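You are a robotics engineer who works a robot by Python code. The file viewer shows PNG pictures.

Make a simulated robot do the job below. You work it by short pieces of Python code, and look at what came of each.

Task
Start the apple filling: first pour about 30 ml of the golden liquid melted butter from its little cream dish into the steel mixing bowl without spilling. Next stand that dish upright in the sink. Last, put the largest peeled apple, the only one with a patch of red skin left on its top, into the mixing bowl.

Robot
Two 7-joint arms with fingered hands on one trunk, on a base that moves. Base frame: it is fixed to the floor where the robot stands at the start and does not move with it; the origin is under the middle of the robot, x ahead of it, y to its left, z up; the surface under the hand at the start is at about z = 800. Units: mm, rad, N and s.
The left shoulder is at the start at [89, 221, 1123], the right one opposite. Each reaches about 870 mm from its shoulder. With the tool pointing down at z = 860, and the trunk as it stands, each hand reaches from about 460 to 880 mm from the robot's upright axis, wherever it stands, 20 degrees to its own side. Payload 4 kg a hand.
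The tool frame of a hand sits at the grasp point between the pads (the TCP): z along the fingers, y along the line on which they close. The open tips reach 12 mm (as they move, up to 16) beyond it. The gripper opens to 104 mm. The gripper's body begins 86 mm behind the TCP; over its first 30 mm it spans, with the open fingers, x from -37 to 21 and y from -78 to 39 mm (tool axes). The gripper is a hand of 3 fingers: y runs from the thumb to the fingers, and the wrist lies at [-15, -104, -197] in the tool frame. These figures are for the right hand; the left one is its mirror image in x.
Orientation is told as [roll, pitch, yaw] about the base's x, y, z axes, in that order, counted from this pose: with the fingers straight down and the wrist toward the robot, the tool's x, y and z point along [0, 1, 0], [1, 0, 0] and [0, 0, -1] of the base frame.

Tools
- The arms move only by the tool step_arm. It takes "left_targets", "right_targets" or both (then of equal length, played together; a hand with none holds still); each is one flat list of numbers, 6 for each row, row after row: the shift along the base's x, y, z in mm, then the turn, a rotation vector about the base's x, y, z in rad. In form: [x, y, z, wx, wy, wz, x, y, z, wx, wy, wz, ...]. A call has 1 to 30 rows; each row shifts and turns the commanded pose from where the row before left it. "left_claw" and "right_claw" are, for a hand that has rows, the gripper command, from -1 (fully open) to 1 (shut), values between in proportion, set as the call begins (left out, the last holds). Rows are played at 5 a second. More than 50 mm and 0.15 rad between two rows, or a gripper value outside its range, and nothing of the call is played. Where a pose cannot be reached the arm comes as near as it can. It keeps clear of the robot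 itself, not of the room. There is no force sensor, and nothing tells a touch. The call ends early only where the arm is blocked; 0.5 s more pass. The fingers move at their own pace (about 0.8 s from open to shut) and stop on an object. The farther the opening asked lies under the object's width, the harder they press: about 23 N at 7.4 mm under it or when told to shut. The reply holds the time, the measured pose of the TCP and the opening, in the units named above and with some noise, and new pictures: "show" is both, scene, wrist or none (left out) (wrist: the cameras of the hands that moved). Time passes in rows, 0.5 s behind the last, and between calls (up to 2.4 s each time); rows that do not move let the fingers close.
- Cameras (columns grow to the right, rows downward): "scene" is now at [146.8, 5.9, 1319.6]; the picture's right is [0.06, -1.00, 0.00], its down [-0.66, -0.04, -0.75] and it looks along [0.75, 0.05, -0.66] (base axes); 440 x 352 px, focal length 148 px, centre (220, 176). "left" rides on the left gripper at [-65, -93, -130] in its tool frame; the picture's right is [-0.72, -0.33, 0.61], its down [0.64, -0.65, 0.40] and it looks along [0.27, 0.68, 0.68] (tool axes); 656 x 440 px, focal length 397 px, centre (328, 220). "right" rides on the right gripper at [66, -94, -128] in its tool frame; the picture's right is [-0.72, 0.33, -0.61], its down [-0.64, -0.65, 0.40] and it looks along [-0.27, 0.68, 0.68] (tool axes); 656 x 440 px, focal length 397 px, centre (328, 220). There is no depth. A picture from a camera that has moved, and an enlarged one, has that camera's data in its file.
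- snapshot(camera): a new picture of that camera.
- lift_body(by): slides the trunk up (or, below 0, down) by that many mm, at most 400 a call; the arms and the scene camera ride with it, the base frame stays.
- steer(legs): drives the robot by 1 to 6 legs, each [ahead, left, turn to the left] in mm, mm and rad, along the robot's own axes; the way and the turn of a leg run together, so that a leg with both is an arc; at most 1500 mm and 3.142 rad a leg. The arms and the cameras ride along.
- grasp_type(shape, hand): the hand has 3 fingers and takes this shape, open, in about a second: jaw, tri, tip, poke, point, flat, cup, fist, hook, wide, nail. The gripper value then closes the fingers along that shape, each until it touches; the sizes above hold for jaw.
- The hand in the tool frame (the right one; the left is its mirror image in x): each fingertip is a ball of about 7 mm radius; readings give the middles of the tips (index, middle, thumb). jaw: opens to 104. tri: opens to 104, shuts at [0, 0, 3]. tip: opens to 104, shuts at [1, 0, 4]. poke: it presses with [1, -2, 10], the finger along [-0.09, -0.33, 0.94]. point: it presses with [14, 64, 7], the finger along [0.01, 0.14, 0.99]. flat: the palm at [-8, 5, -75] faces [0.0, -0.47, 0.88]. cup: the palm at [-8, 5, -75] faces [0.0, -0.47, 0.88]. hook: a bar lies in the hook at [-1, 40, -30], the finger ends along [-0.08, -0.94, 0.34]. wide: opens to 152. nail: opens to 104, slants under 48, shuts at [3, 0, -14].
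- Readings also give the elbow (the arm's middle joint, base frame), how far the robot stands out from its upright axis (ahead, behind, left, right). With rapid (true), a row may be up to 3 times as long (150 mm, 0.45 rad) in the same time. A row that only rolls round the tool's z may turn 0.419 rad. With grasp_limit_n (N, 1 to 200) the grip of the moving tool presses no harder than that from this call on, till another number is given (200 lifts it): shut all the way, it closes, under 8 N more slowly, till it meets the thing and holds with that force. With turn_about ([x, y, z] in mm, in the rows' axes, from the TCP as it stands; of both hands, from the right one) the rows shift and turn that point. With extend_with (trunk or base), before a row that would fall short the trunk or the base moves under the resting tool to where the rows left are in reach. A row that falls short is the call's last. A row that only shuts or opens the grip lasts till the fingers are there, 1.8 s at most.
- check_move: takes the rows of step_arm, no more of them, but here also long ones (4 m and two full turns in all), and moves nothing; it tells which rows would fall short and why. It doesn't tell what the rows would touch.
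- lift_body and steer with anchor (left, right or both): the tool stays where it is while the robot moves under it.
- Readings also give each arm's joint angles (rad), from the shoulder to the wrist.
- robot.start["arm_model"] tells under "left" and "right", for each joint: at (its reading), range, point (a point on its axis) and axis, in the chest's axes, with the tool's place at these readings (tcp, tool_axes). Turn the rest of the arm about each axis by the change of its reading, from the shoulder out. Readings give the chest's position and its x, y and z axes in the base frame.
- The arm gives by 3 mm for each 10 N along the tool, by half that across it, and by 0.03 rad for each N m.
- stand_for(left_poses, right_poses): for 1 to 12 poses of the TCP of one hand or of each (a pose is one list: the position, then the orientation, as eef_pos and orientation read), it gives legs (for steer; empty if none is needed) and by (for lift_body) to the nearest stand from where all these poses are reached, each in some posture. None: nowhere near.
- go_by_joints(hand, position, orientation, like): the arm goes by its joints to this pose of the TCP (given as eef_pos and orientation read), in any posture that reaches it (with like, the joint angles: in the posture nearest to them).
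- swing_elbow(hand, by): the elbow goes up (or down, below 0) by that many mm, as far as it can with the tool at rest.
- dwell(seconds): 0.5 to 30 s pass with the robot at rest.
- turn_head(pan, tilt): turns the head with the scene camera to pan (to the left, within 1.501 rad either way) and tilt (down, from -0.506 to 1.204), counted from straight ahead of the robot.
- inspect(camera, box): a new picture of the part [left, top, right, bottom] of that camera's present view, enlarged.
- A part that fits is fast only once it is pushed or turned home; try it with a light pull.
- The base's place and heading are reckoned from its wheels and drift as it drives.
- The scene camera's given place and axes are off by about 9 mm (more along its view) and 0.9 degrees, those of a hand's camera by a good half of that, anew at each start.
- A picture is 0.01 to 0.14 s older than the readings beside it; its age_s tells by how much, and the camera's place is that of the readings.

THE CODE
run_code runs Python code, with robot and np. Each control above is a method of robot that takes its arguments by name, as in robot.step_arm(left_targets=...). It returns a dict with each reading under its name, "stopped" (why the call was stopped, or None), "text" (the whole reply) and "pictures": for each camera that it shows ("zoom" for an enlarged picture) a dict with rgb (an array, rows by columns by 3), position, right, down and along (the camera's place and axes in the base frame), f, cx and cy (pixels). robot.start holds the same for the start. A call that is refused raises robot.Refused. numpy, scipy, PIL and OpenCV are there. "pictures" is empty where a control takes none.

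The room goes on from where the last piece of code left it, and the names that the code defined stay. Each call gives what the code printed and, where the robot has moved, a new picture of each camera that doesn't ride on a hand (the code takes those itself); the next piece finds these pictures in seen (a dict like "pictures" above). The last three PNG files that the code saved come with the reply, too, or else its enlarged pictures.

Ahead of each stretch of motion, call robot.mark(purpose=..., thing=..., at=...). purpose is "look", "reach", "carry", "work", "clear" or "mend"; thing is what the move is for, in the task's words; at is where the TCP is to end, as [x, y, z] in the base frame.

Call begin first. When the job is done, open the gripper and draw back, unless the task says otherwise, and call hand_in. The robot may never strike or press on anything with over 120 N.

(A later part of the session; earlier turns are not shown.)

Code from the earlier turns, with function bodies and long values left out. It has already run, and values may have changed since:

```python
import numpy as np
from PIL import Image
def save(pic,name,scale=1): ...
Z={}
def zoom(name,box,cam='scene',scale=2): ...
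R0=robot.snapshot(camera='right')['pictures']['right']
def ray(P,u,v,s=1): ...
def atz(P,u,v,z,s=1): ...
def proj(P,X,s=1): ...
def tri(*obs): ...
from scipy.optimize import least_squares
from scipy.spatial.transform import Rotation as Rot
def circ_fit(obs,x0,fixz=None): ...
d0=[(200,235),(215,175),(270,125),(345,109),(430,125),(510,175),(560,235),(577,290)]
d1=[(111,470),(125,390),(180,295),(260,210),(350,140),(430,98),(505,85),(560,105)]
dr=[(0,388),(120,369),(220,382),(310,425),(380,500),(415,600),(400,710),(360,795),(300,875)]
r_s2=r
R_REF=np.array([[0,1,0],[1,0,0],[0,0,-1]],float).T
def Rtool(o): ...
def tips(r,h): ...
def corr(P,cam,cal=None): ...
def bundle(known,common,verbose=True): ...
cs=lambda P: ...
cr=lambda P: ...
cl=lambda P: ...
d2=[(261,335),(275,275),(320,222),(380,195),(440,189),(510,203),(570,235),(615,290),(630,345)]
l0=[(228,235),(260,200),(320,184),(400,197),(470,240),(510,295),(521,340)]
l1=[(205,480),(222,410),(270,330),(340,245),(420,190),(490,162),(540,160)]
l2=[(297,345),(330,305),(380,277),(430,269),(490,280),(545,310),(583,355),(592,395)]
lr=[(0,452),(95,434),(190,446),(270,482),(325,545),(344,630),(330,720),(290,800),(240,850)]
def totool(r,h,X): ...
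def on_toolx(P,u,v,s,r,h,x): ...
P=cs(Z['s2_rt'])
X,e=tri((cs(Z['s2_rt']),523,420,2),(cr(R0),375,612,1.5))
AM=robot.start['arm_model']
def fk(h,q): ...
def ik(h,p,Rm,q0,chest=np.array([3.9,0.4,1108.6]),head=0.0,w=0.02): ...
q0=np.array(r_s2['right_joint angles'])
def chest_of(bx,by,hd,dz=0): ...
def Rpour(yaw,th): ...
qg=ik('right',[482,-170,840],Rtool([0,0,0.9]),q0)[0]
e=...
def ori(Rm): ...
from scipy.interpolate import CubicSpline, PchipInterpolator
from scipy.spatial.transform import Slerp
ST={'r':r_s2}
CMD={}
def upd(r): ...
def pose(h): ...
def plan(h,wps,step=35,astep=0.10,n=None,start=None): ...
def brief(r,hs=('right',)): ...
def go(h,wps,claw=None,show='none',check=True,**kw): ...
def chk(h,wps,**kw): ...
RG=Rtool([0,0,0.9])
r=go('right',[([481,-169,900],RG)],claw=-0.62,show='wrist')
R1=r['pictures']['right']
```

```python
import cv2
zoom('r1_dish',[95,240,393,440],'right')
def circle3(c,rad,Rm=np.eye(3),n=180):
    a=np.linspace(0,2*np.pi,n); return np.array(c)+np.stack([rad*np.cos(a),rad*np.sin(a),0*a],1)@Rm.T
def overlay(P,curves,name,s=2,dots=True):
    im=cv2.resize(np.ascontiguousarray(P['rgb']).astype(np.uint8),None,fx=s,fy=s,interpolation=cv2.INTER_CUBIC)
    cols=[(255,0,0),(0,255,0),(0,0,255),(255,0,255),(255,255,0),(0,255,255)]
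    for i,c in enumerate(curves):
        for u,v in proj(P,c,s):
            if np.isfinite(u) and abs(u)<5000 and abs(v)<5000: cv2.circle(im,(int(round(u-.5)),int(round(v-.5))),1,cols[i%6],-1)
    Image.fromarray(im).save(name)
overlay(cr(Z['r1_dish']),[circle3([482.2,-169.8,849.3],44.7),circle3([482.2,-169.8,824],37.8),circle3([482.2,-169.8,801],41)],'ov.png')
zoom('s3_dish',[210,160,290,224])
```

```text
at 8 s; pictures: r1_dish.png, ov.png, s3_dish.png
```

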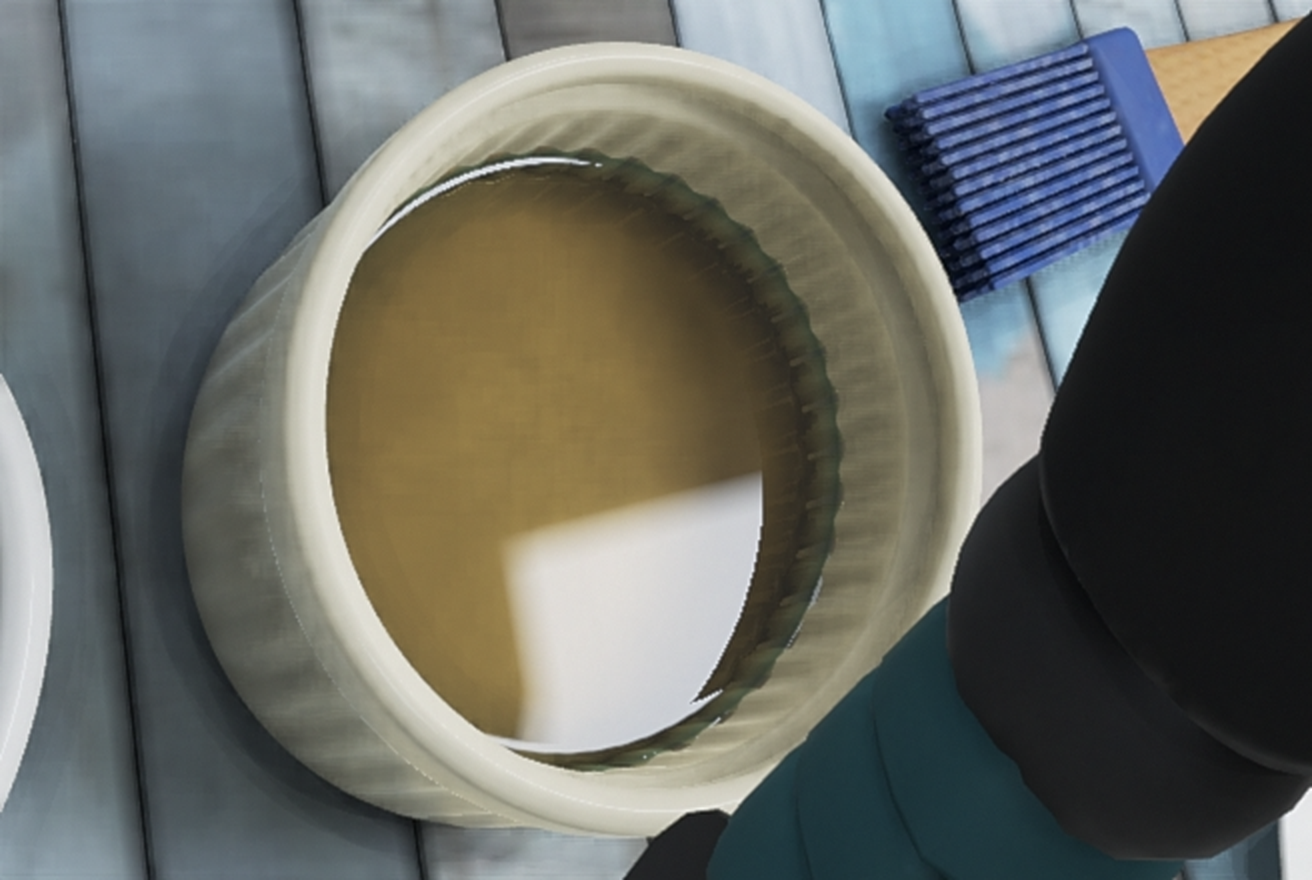

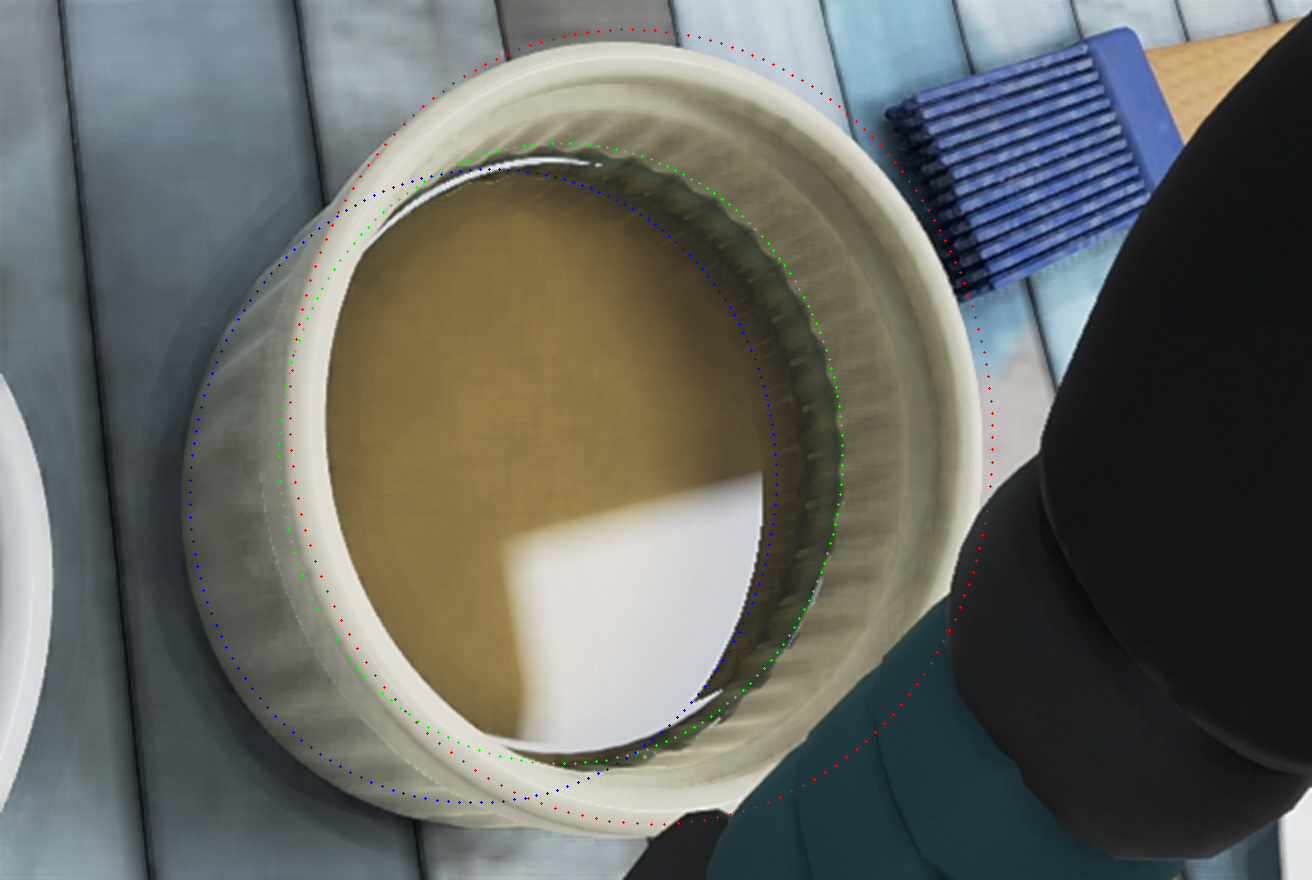

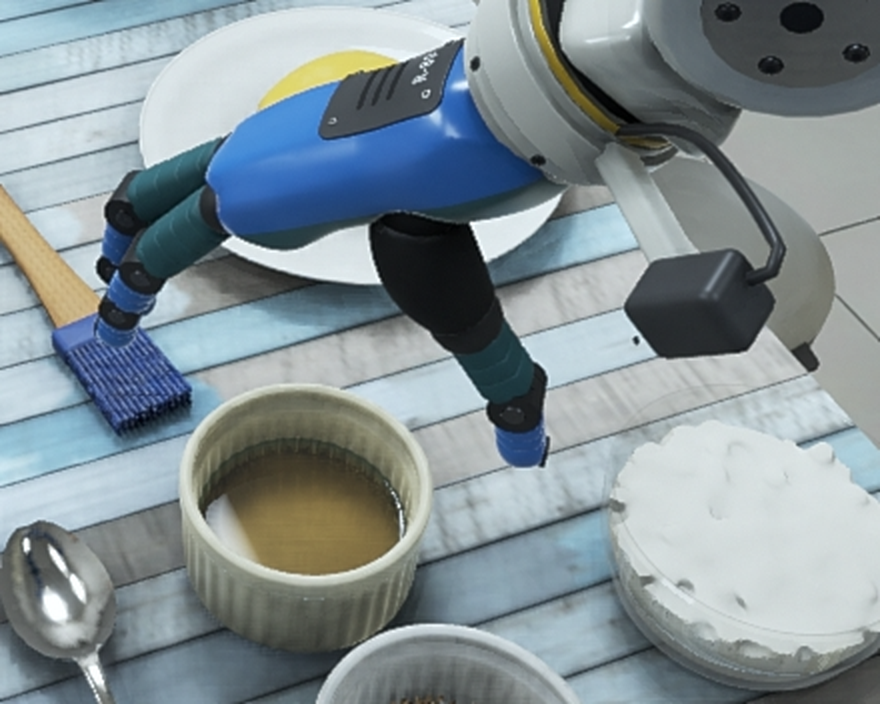

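```python
def ray_circle(o,d,c,rad,Rm=np.eye(3)):
    o=(o-c)@Rm; d=d@Rm
    X=o+d*(-o[2]/d[2]); a0=np.arctan2(X[1],X[0]); a=a0+np.linspace(-0.35,0.35,281)
    C=np.stack([rad*np.cos(a),rad*np.sin(a),0*a],1)-o
    D=np.linalg.norm(C-np.outer(C@d,d),axis=1); i=np.clip(D.argmin(),1,len(a)-2)
    y0,y1,y2=D[i-1:i+2]**2; den=y0-2*y1+y2; m=y1-(y2-y0)**2/(8*den) if den>0 else y1
    return np.sqrt(max(m,0))*np.sign(np.hypot(X[0],X[1])-rad)
views=[
 dict(P=cr(Z['r1_dish']),w=3,out=[(400,130),(510,59),(620,41),(720,56),(800,98),(880,172),(940,255),(975,360),(983,450),(978,515),(630,836)],
      inn=[(365,250),(338,320),(326,410),(335,510),(370,610),(420,685),(480,735),(530,760),(600,772)],
      liq=[(430,187),(500,155),(560,147),(640,158),(700,192),(760,245),(810,325),(838,420),(842,500),(828,575),(795,645),(745,705),(690,745),(630,767)],
      flat=[(762,475),(760,540),(745,610),(720,665),(692,703)]),
 dict(P=cs(Z['s2_dish']),w=1.5,out=d2,inn=[(285,360),(310,405),(360,444),(450,468),(530,456),(585,418),(608,370)],liq=l2,flat=[(300,385),(312,363),(330,352)]),
 dict(P=cs(Z['dish0']),w=1.5,out=d0,inn=[(224,245),(250,300),(300,350),(370,386),(440,394),(500,380),(545,335)],liq=l0,flat=[]),
 dict(P=cs(Z['dish1']),w=1.5,out=d1,inn=[(150,490),(185,527),(240,529),(330,495),(420,420),(500,330),(555,235),(566,175)],liq=l1,flat=[(500,207),(530,195),(562,190)]),
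 dict(P=cr(Z['r_dish']),w=2,out=dr,inn=[],liq=lr,flat=[])]
def dres(x,show=False):
    c=x[:3]; Rb,rb,Rw,zl,Rf,zf=x[3:9]; out=[]
    for i,v in enumerate(views):
        off=x[9+3*i:12+3*i]; cc=c+off; e=[]
        for u,w in v['out']: e.append(ray_circle(*ray(v['P'],u,w,2),cc,Rb)-rb)
        for u,w in v['inn']: e.append(ray_circle(*ray(v['P'],u,w,2),cc,Rb)+rb)
        for u,w in v['liq']: e.append(ray_circle(*ray(v['P'],u,w,2),cc+[0,0,zl],Rw))
        for u,w in v['flat']: e.append(ray_circle(*ray(v['P'],u,w,2),cc+[0,0,zf],Rf))
        if show: print(i,off.round(1),np.round(e,1))
        out+=[np.array(e)*v['w']*2,off/1.2]
    return np.concatenate(out)
f=least_squares(dres,np.concatenate([[482,-170,847,42.5,2.3,37.8,-23,34,-25],np.zeros(15)]),diff_step=None)
dres(f.x,True); print(f.x[:9], np.sqrt(np.diag(np.linalg.inv(f.jac.T@f.jac)))[:9]); DM=f.x.copy()
```

```text
0 [-1.  -1.2 -0.7] [ 0.   0.4  0.2  0.3 -0.2 -0.5  0.1  0.  -0.2 -0.2 -0.4  0.1  0.2  0.
  0.1  0.2  0.4  0.2 -0.1 -1.  -0.7 -0.1  0.2  0.5 -0.1 -0.3 -0.4 -0.2
  0.2  0.5  0.5  0.3  0.1 -0.3 -0.2  0.   0.3  0.3 -0. ]
1 [-0.2  0.4  0.2] [ 0.3  0.1  0.5  0.6  0.5  0.2  0.3 -0.2 -0.3  0.5  0.3 -0.  -0.3 -0.1
  0.  -0.2 -0.2 -0.5 -0.   0.2 -0.1 -0.   0.2 -0.5 -1.7 -0.  -0.6]
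2 [ 0.1  0.8 -0.1] [ 0.8 -0.1 -0.2  0.1  0.2 -0.2  0.2  0.3  0.3 -0.2 -0.1  0.2 -0.2 -0.1
 -0.2 -0.8  0.  -0.1  0.1  0.2 -0.1 -0.2]
3 [ 0.2  0.4 -0.1] [-0.2  0.6  0.5 -0.3 -0.3  0.4  0.3 -0.1 -0.1  0.6  0.6  0.7 -1.1 -1.2
 -0.1  0.3 -0.4 -0.7 -1.2  0.2 -0.2 -0.   0.  -0.1  0.3  0.1]
4 [ 0.9 -0.4  0.7] [ 0.   0.1 -0.2 -0.6 -0.7  0.   0.   0.   0.3  0.2  0.4  0.   0.3  0.4
  0.1  0.2  0.4 -0.5]
[ 481.455 -170.06   849.504   41.924    2.472   37.901  -22.804   41.825
  -50.432] [0.854 0.572 1.283 0.13  0.058 0.14  0.224 0.428 0.852]
at 8 s; pictures: none, as the robot has not moved
```

```python
def dres(x,show=False):
    c=x[:3]; Rb,rb,Rw,zl,zf=x[3:8]; out=[]
    for i,v in enumerate(views):
        off=x[8+3*i:11+3*i]; cc=c+off; e=[]
        for u,w in v['out']: e.append(ray_circle(*ray(v['P'],u,w,2),cc,Rb)-rb)
        for u,w in v['inn']: e.append(ray_circle(*ray(v['P'],u,w,2),cc,Rb)+rb)
        for u,w in v['liq']: e.append(ray_circle(*ray(v['P'],u,w,2),cc+[0,0,zl],Rw))
        for u,w in v['flat']: e.append(ray_circle(*ray(v['P'],u,w,2),cc+[0,0,2*zf],Rb)+rb)
        if show: print(i,off.round(1),np.round(e[-5:],1))
        out+=[np.array(e)*v['w']*2,off/1.2]
    return np.concatenate(out)
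views[1]['flat']=[]; views[3]['flat']=[]
f=least_squares(dres,np.concatenate([[482,-170,847,42.5,2.3,37.8,-23,-24],np.zeros(15)]))
dres(f.x,True); print(f.x[:8]); DM=f.x.copy()
print('dish centre by hand cam',f.x[:3]+f.x[8:11])
# volume model: z from bead centre
def prof(z,zb,r_l=38.2,tap=0.05,fil=4):
    r=r_l+tap*(z+23); r=np.minimum(r,39.5)
    h=np.clip(z-zb,0,fil); return r-fil+np.sqrt(np.maximum(fil**2-(fil-h)**2,0))
def vol(th,h,zb,**k):
    # plane: z*cos(th)-x*sin(th)=h ; x toward the lip
    zs=np.linspace(zb,2.5,1200); r=prof(zs,zb,**k)
    if abs(th)<1e-6: A=np.where(zs<h,np.pi*r*r,0)
    else:
        x=np.clip((zs*np.cos(th)-h)/np.sin(th),-r,r); A=r*r*np.arccos(x/r)-x*np.sqrt(r*r-x*x)
    return np.trapezoid(A,zs)/1000
def cap(th,zb,head=0): return vol(th,-41.9*np.sin(th)+2.47+head,zb)
from scipy.optimize import brentq
for zb in (-44,-42,-40,-38):
    V0=vol(0,-23.8,zb)
    print(zb,round(V0,1),[round(np.degrees(brentq(lambda t:cap(t,zb)-(V0-d),0.2,1.5)),1) for d in (0,10,20,30,40)])
```

```text
0 [-1.  -1.2 -0.7] [-0.7 -0.3  0.3  0.6  0.5]
1 [-0.2  0.5  0.4] [ 0.1 -0.1 -0.   0.3 -0.3]
2 [ 0.1  0.8 -0.2] [-0.1  0.1  0.2 -0.  -0.2]
3 [ 0.2  0.3 -0.2] [-1.2  0.2 -0.2 -0.   0.1]
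4 [ 0.9 -0.4  0.7] [ 0.4  0.   0.2  0.4 -0.5]
[ 481.481 -170.031  849.602   41.937    2.434   37.903  -22.883  -22.489]
dish centre by hand cam [ 480.44  -171.253  848.9  ]
-44 89.1 [np.float64(33.1), np.float64(35.6), np.float64(38.5), np.float64(41.7), np.float64(45.4)]
-42 80.5 [np.float64(33.2), np.float64(36.0), np.float64(39.1), np.float64(42.7), np.float64(47.1)]
-40 71.8 [np.float64(33.5), np.float64(36.5), np.float64(40.1), np.float64(44.3), np.float64(49.5)]
-38 63.0 [np.float64(33.9), np.float64(37.3), np.float64(41.5), np.float64(46.6), np.float64(53.2)]
at 8 s; pictures: none, as the robot has not moved
```

```python
robot.mark(purpose='reach',thing='cream dish with melted butter',at=[480,-170,841])
r=go('right',[([479.8,-169.7,840],RG)],step=20)
r=upd(robot.step_arm(right_targets=[0]*6,right_claw=1,show='wrist')); brief(r)
R2=r['pictures']['right']; r_R2=r; save(R2,'r2.png',2)
zoom('s4_dish',[210,175,280,231])
```

```text
t 9.8 stopped None base [-0.9, -0.3, 0.001] chest [2.5, 0.2, 1107.1]
right [476.6, -169.8, 842.0] [0.001, 0.002, 0.903] gap 120.1 [[5.7, 68.3, -3.3], [-11.1, 68.9, -1.5], [0.1, -69.1, -2.9]] q [0.995, 1.412, -1.196, 2.196, 1.332, -0.698, 0.175] elbow [232.1, -507.8, 1123.1]
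t 11.8 stopped None base [-0.9, -0.3, 0.001] chest [2.2, 0.1, 1107.1]
right [476.4, -169.8, 842.4] [0.001, 0.001, 0.903] gap 88.1 [[6.5, 49.9, 4.8], [-11.2, 50.2, 4.0], [0.9, -46.8, 4.3]] q [0.995, 1.412, -1.196, 2.196, 1.332, -0.696, 0.175] elbow [232.1, -507.8, 1123.1]
at 12 s; pictures: scene, r2.png, s4_dish.png
```

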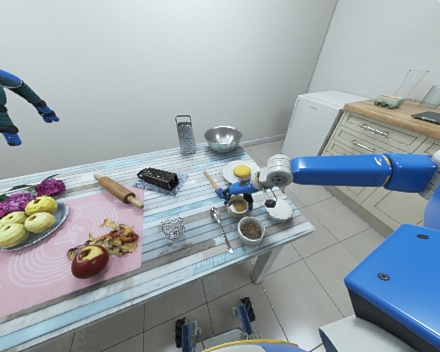

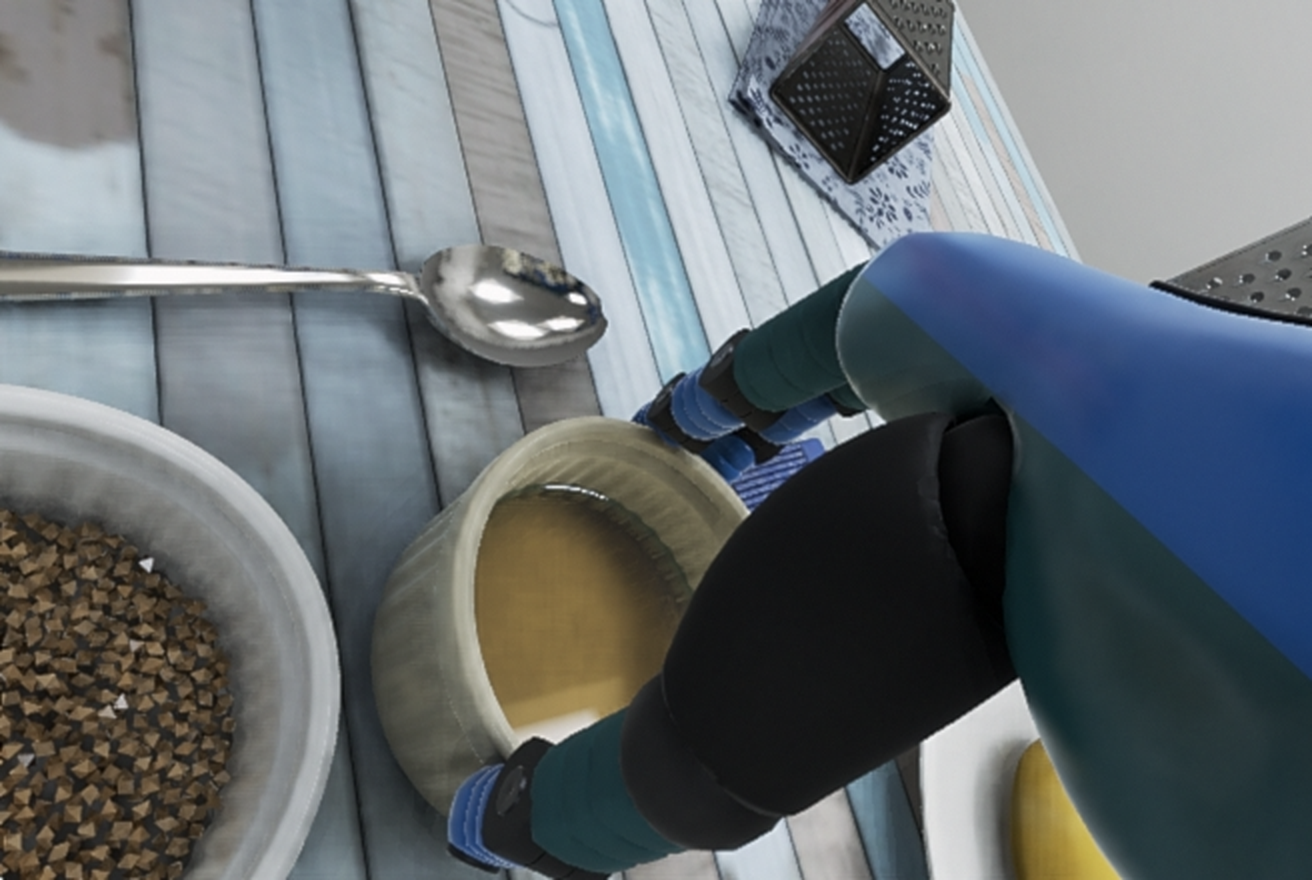

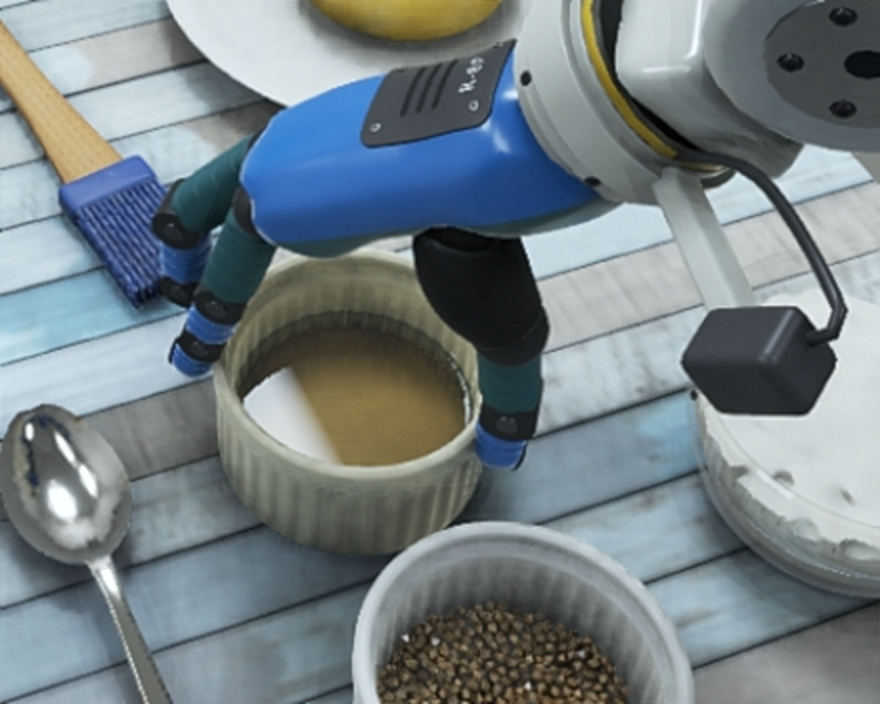

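```python
zoom('r2_dish',[170,195,420,440],'right')
robot.mark(purpose='carry',thing='cream dish with melted butter',at=[925,-265,960])
r=go('right',[([480,-170,875],RG),([490,-175,925],RG)],step=20,show='wrist')
R3=r['pictures']['right']; r_R3=r
zoom('r3_dish',[170,195,420,440],'right')
zoom('s5_dish',[210,155,290,219])
```

```text
t 13.7 stopped None base [-0.9, -0.3, 0.001] chest [2.7, 0.1, 1107.0]
right [488.3, -174.3, 927.3] [0.002, 0.002, 0.903] gap 81.8 [[5.9, 42.9, 6.7], [-11.4, 50.7, 4.2], [1.3, -40.1, 3.8]] q [1.122, 1.482, -1.082, 2.189, 1.597, -0.834, 0.08] elbow [227.8, -510.0, 1157.4]
at 14 s; pictures: scene, r2_dish.png, r3_dish.png, s5_dish.png
```

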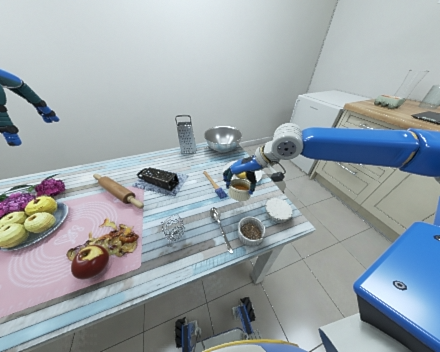

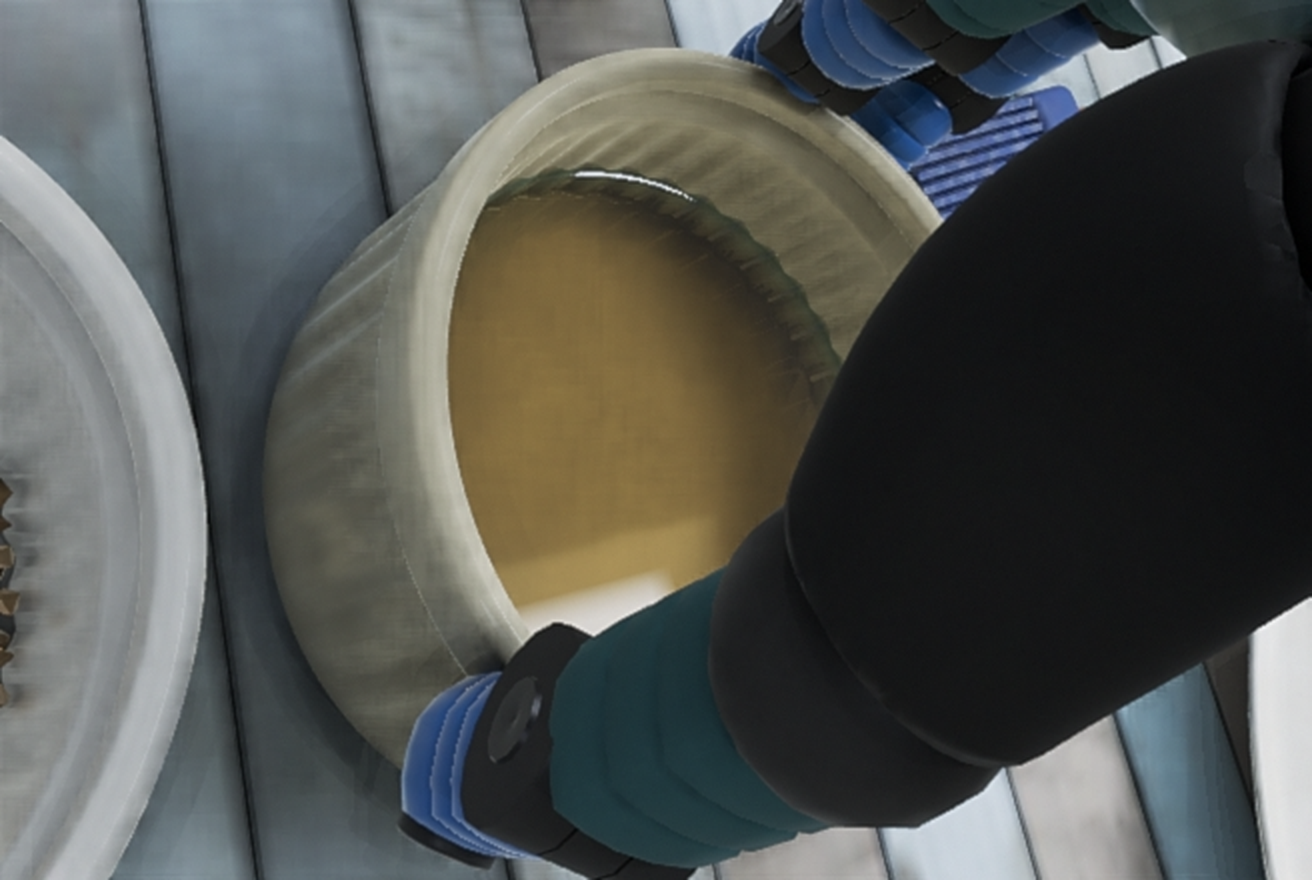

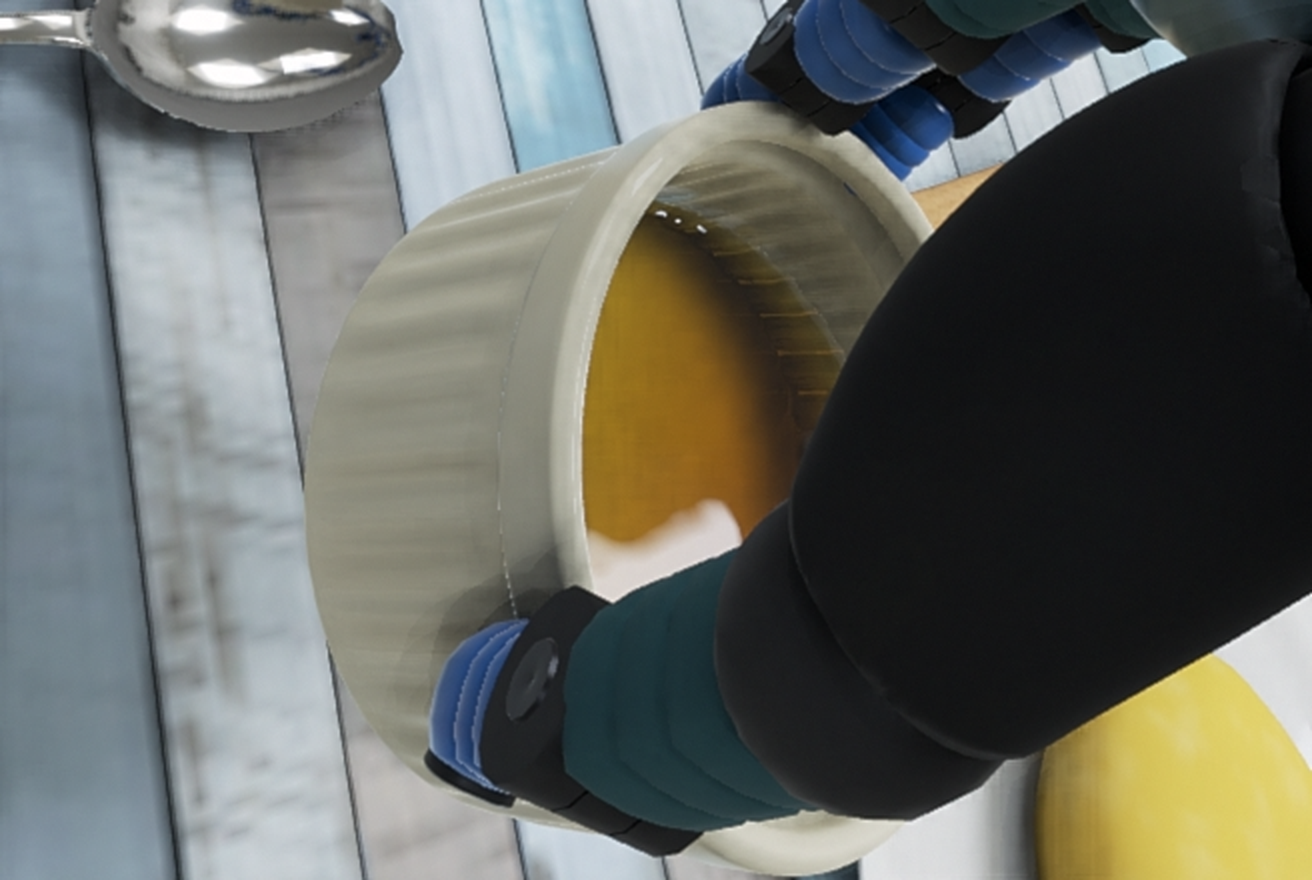

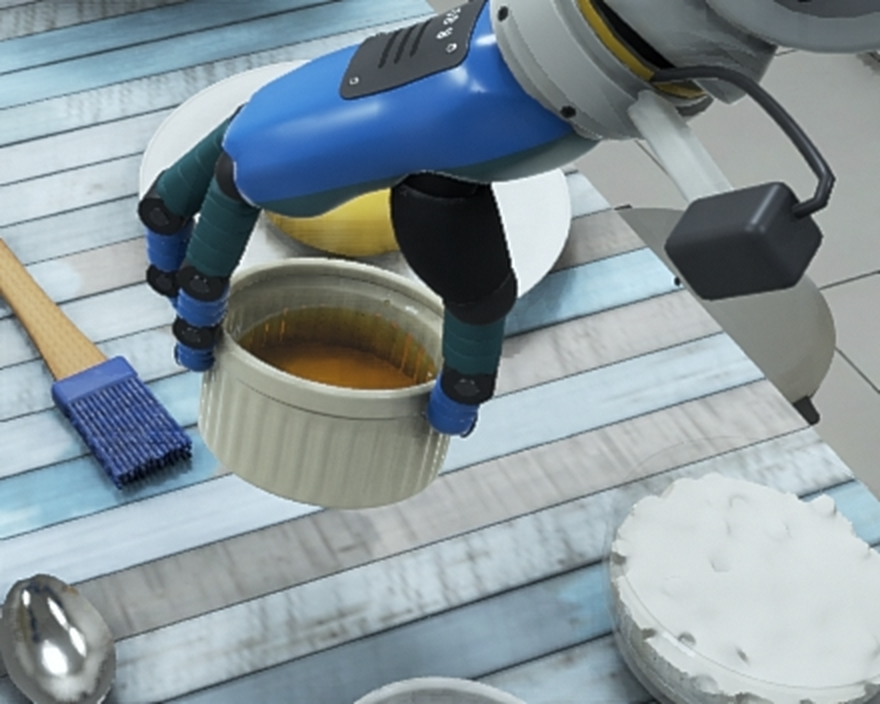

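```python
RB,rB=41.94,2.44
def fit_dish(views,x0):
    def res(x):
        Rm=Rot.from_rotvec([x[3],x[4],0]).as_matrix(); out=[]
        for v in views:
            e=[ray_circle(*ray(v['P'],u,w,2),x[:3],RB,Rm)-rB for u,w in v.get('out',[])]
            e+=[ray_circle(*ray(v['P'],u,w,2),x[:3],RB,Rm)+rB for u,w in v.get('inn',[])]
            out.append(np.array(e)*v.get('w',1))
        return np.concatenate(out)
    f=least_squares(res,x0,x_scale=[1,1,1,.02,.02]); print('rms',np.sqrt(np.mean(f.fun**2)).round(2))
    return f.x[:3],Rot.from_rotvec([f.x[3],f.x[4],0]).as_matrix()
v3=[dict(P=cr(Z['r3_dish']),w=2,out=[(700,112),(750,100),(880,160),(925,215),(800,875),(860,862)],inn=[(660,190),(625,225),(597,310),(584,420),(584,520),(592,580)]),
    dict(P=cs(Z['s5_dish']),w=1,out=[(240,272),(300,257),(370,265),(430,288)],inn=[(228,330),(265,362),(330,385),(390,391),(430,382)])]
c,Rm=fit_dish(v3,[490,-175,935,0,0])
Rt=Rtool(r_R3['right_orientation'])
print(c,totool(r_R3,'right',c),'axis',Rm[:,2],Rm[:,2]@Rt,np.degrees(np.arccos(Rm[2,2])))
v2=[dict(P=cr(Z['r2_dish']),out=[(540,80),(600,55),(660,47),(730,57),(860,130),(935,205)],inn=[(482,210),(458,270),(447,360),(455,470),(480,555),(520,625)]),
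    dict(P=cs(Z['s4_dish']),w=.5,out=[(290,256),(350,250),(405,259)],inn=[(240,400),(290,452),(360,466),(430,455),(468,420)])]
c2,Rm2=fit_dish(v2,[481,-170,849,0,0])
print(c2,totool(r_R2,'right',c2),'axis',Rm2[:,2])
r=robot.snapshot(camera='right'); print(r['text'][:700])
```

```text
rms 0.57
[ 502.639 -184.876  928.693] [-17.805   0.572  -1.43 ] axis [ 0.209 -0.15   0.966] [-0.256  0.01  -0.967] 14.933122328239602
rms 0.57
[ 480.158 -172.636  846.951] [-4.702  0.095 -4.556] axis [-0.02   0.007  1.   ]
taken
at 14 s; pictures: none, as the robot has not moved
```

```python
zoom('r3b_dish',[170,195,420,440],'right')
print(Z['r3b_dish']['position'],Z['r3_dish']['position'],Z['r3b_dish']['age_s'])
a=Z['r3_dish']['rgb'].astype(int); b=Z['r3b_dish']['rgb'].astype(int)
Image.fromarray(np.clip(128+2*(b-a),0,255).astype(np.uint8)).save('diff.png')
zoom('s5b_dish',[222,170,272,210])
```

```text
[ 377.6 -206.6 1057.9] [ 377.6 -206.5 1058. ] 0.103
at 14 s; pictures: r3b_dish.png, diff.png, s5b_dish.png
```

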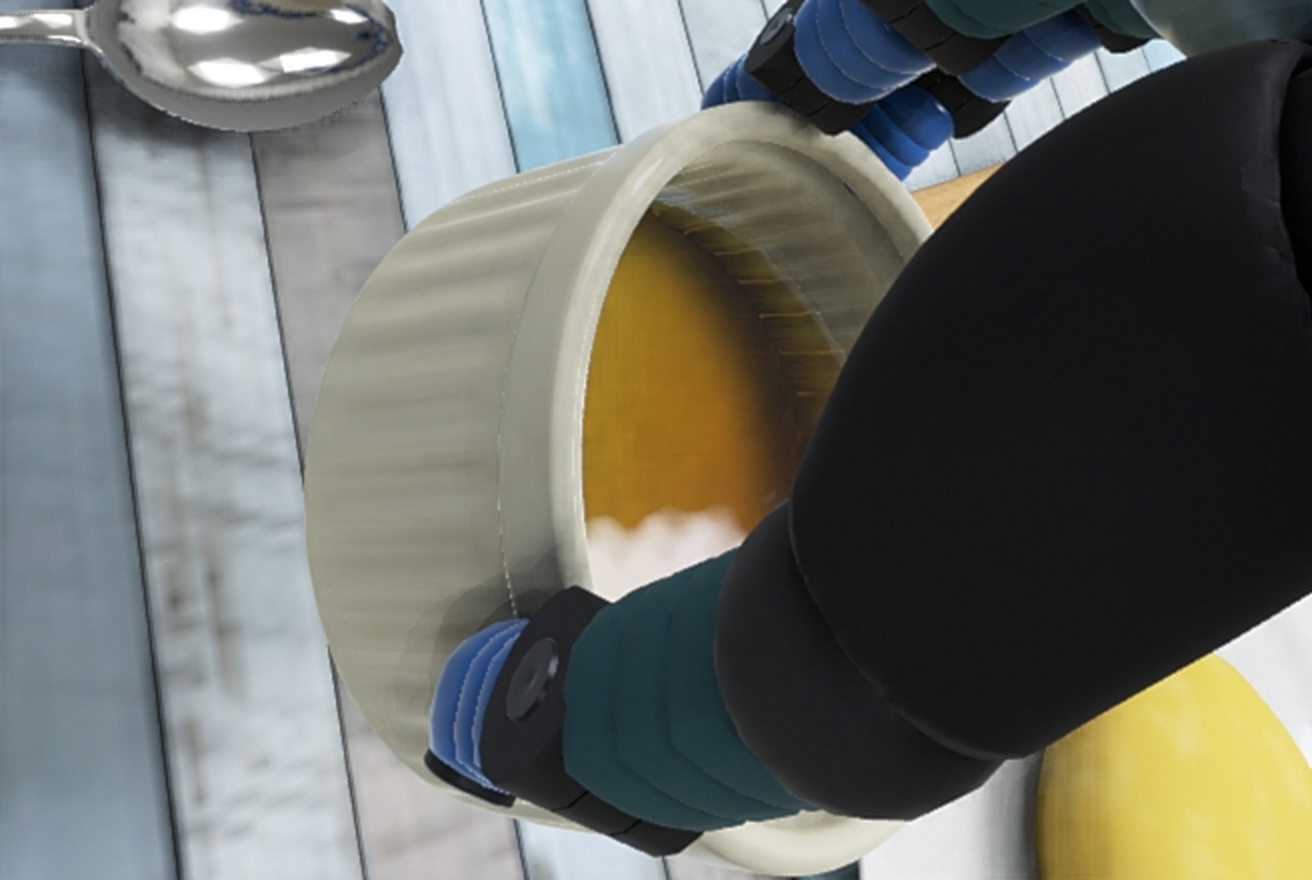

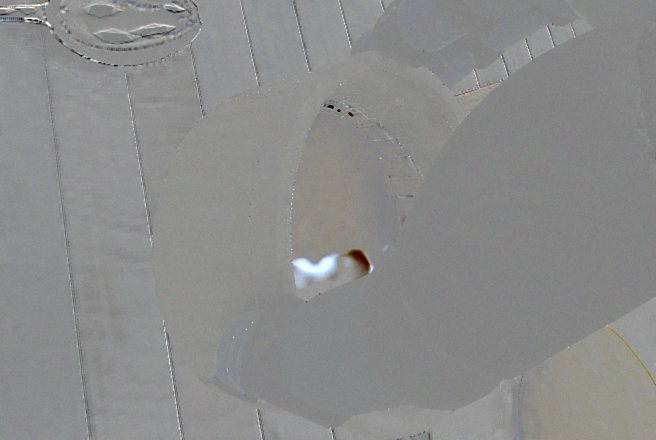

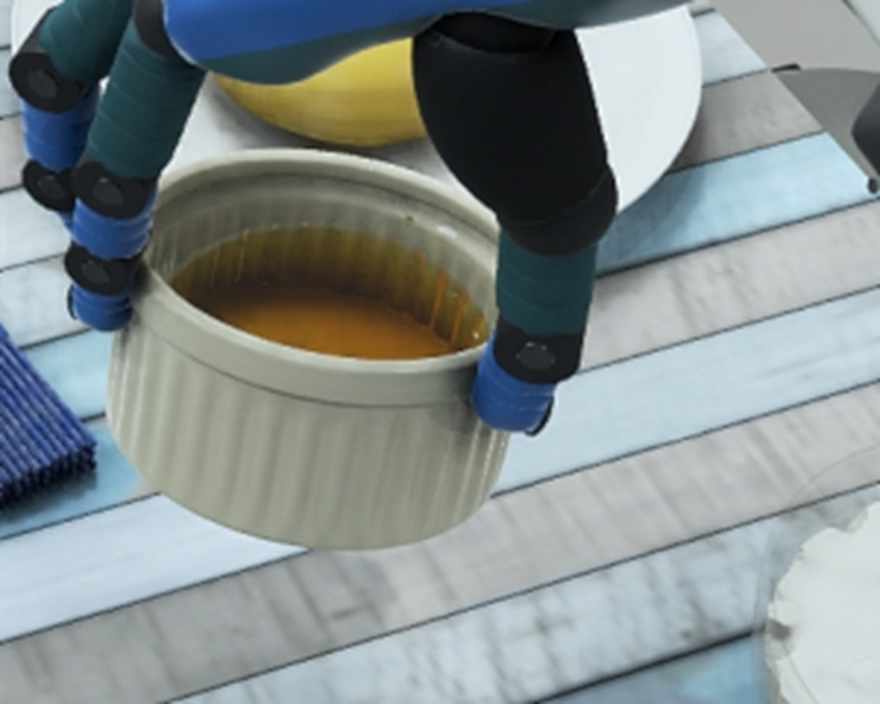

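```python
def dish_curves(c,Rm,zb=-48.3,rb_=41.5):
    return [circle3(c,RB+rB,Rm),circle3(c,RB-rB,Rm),circle3(c+Rm[:,2]*(zb+2),rb_,Rm),circle3(c-Rm[:,2]*8.5,44.2,Rm)]
v3=[dict(P=cr(Z['r3b_dish']),w=2,out=[(700,112),(750,100),(880,160),(925,215),(800,875),(860,862)],inn=[(660,190),(625,225),(597,310),(584,420),(584,520),(592,580)]),
    dict(P=cs(Z['s5b_dish']),w=1.5,out=[(170,178),(220,155),(280,148),(350,153),(420,175),(480,210)],inn=[(160,272),(200,308),(260,338),(330,356),(400,360),(470,352)])]
c,Rm=fit_dish(v3,[490,-175,935,0,0]); print(c,totool(r_R3,'right',c),Rm[:,2],Rm[:,2]@Rt)
overlay(cr(Z['r3b_dish']),dish_curves(c,Rm)+[tips(r_R3,'right')],'ov1.png')
overlay(cs(Z['s5b_dish']),dish_curves(c,Rm)+[tips(r_R3,'right')],'ov2.png')
overlay(cr(Z['r2_dish']),dish_curves(np.array([480.5,-171.3,848.9]),np.eye(3))+[tips(r_R2,'right')],'ov3.png')
print('tips in dish frame',(tips(r_R3,'right')-c)@Rm@Rot.from_euler('z',0.9).as_matrix())
print('before',(tips(r_R2,'right')-[480.5,-171.3,848.9])@Rot.from_euler('z',0.9).as_matrix())
```

```text
rms 0.98
[ 502.864 -184.858  927.755] [-17.972   0.728  -0.493] [ 0.213 -0.163  0.963] [-0.266  0.002 -0.964]
tips in dish frame [[ 42.136  21.224 -13.198]
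 [ 49.97    5.237  -6.167]
 [-40.861  17.312  -9.353]]
before [[ 48.502  10.799 -11.343]
 [ 48.856  -6.901 -10.561]
 [-48.18    4.908 -10.752]]
at 14 s; pictures: ov1.png, ov2.png, ov3.png
```

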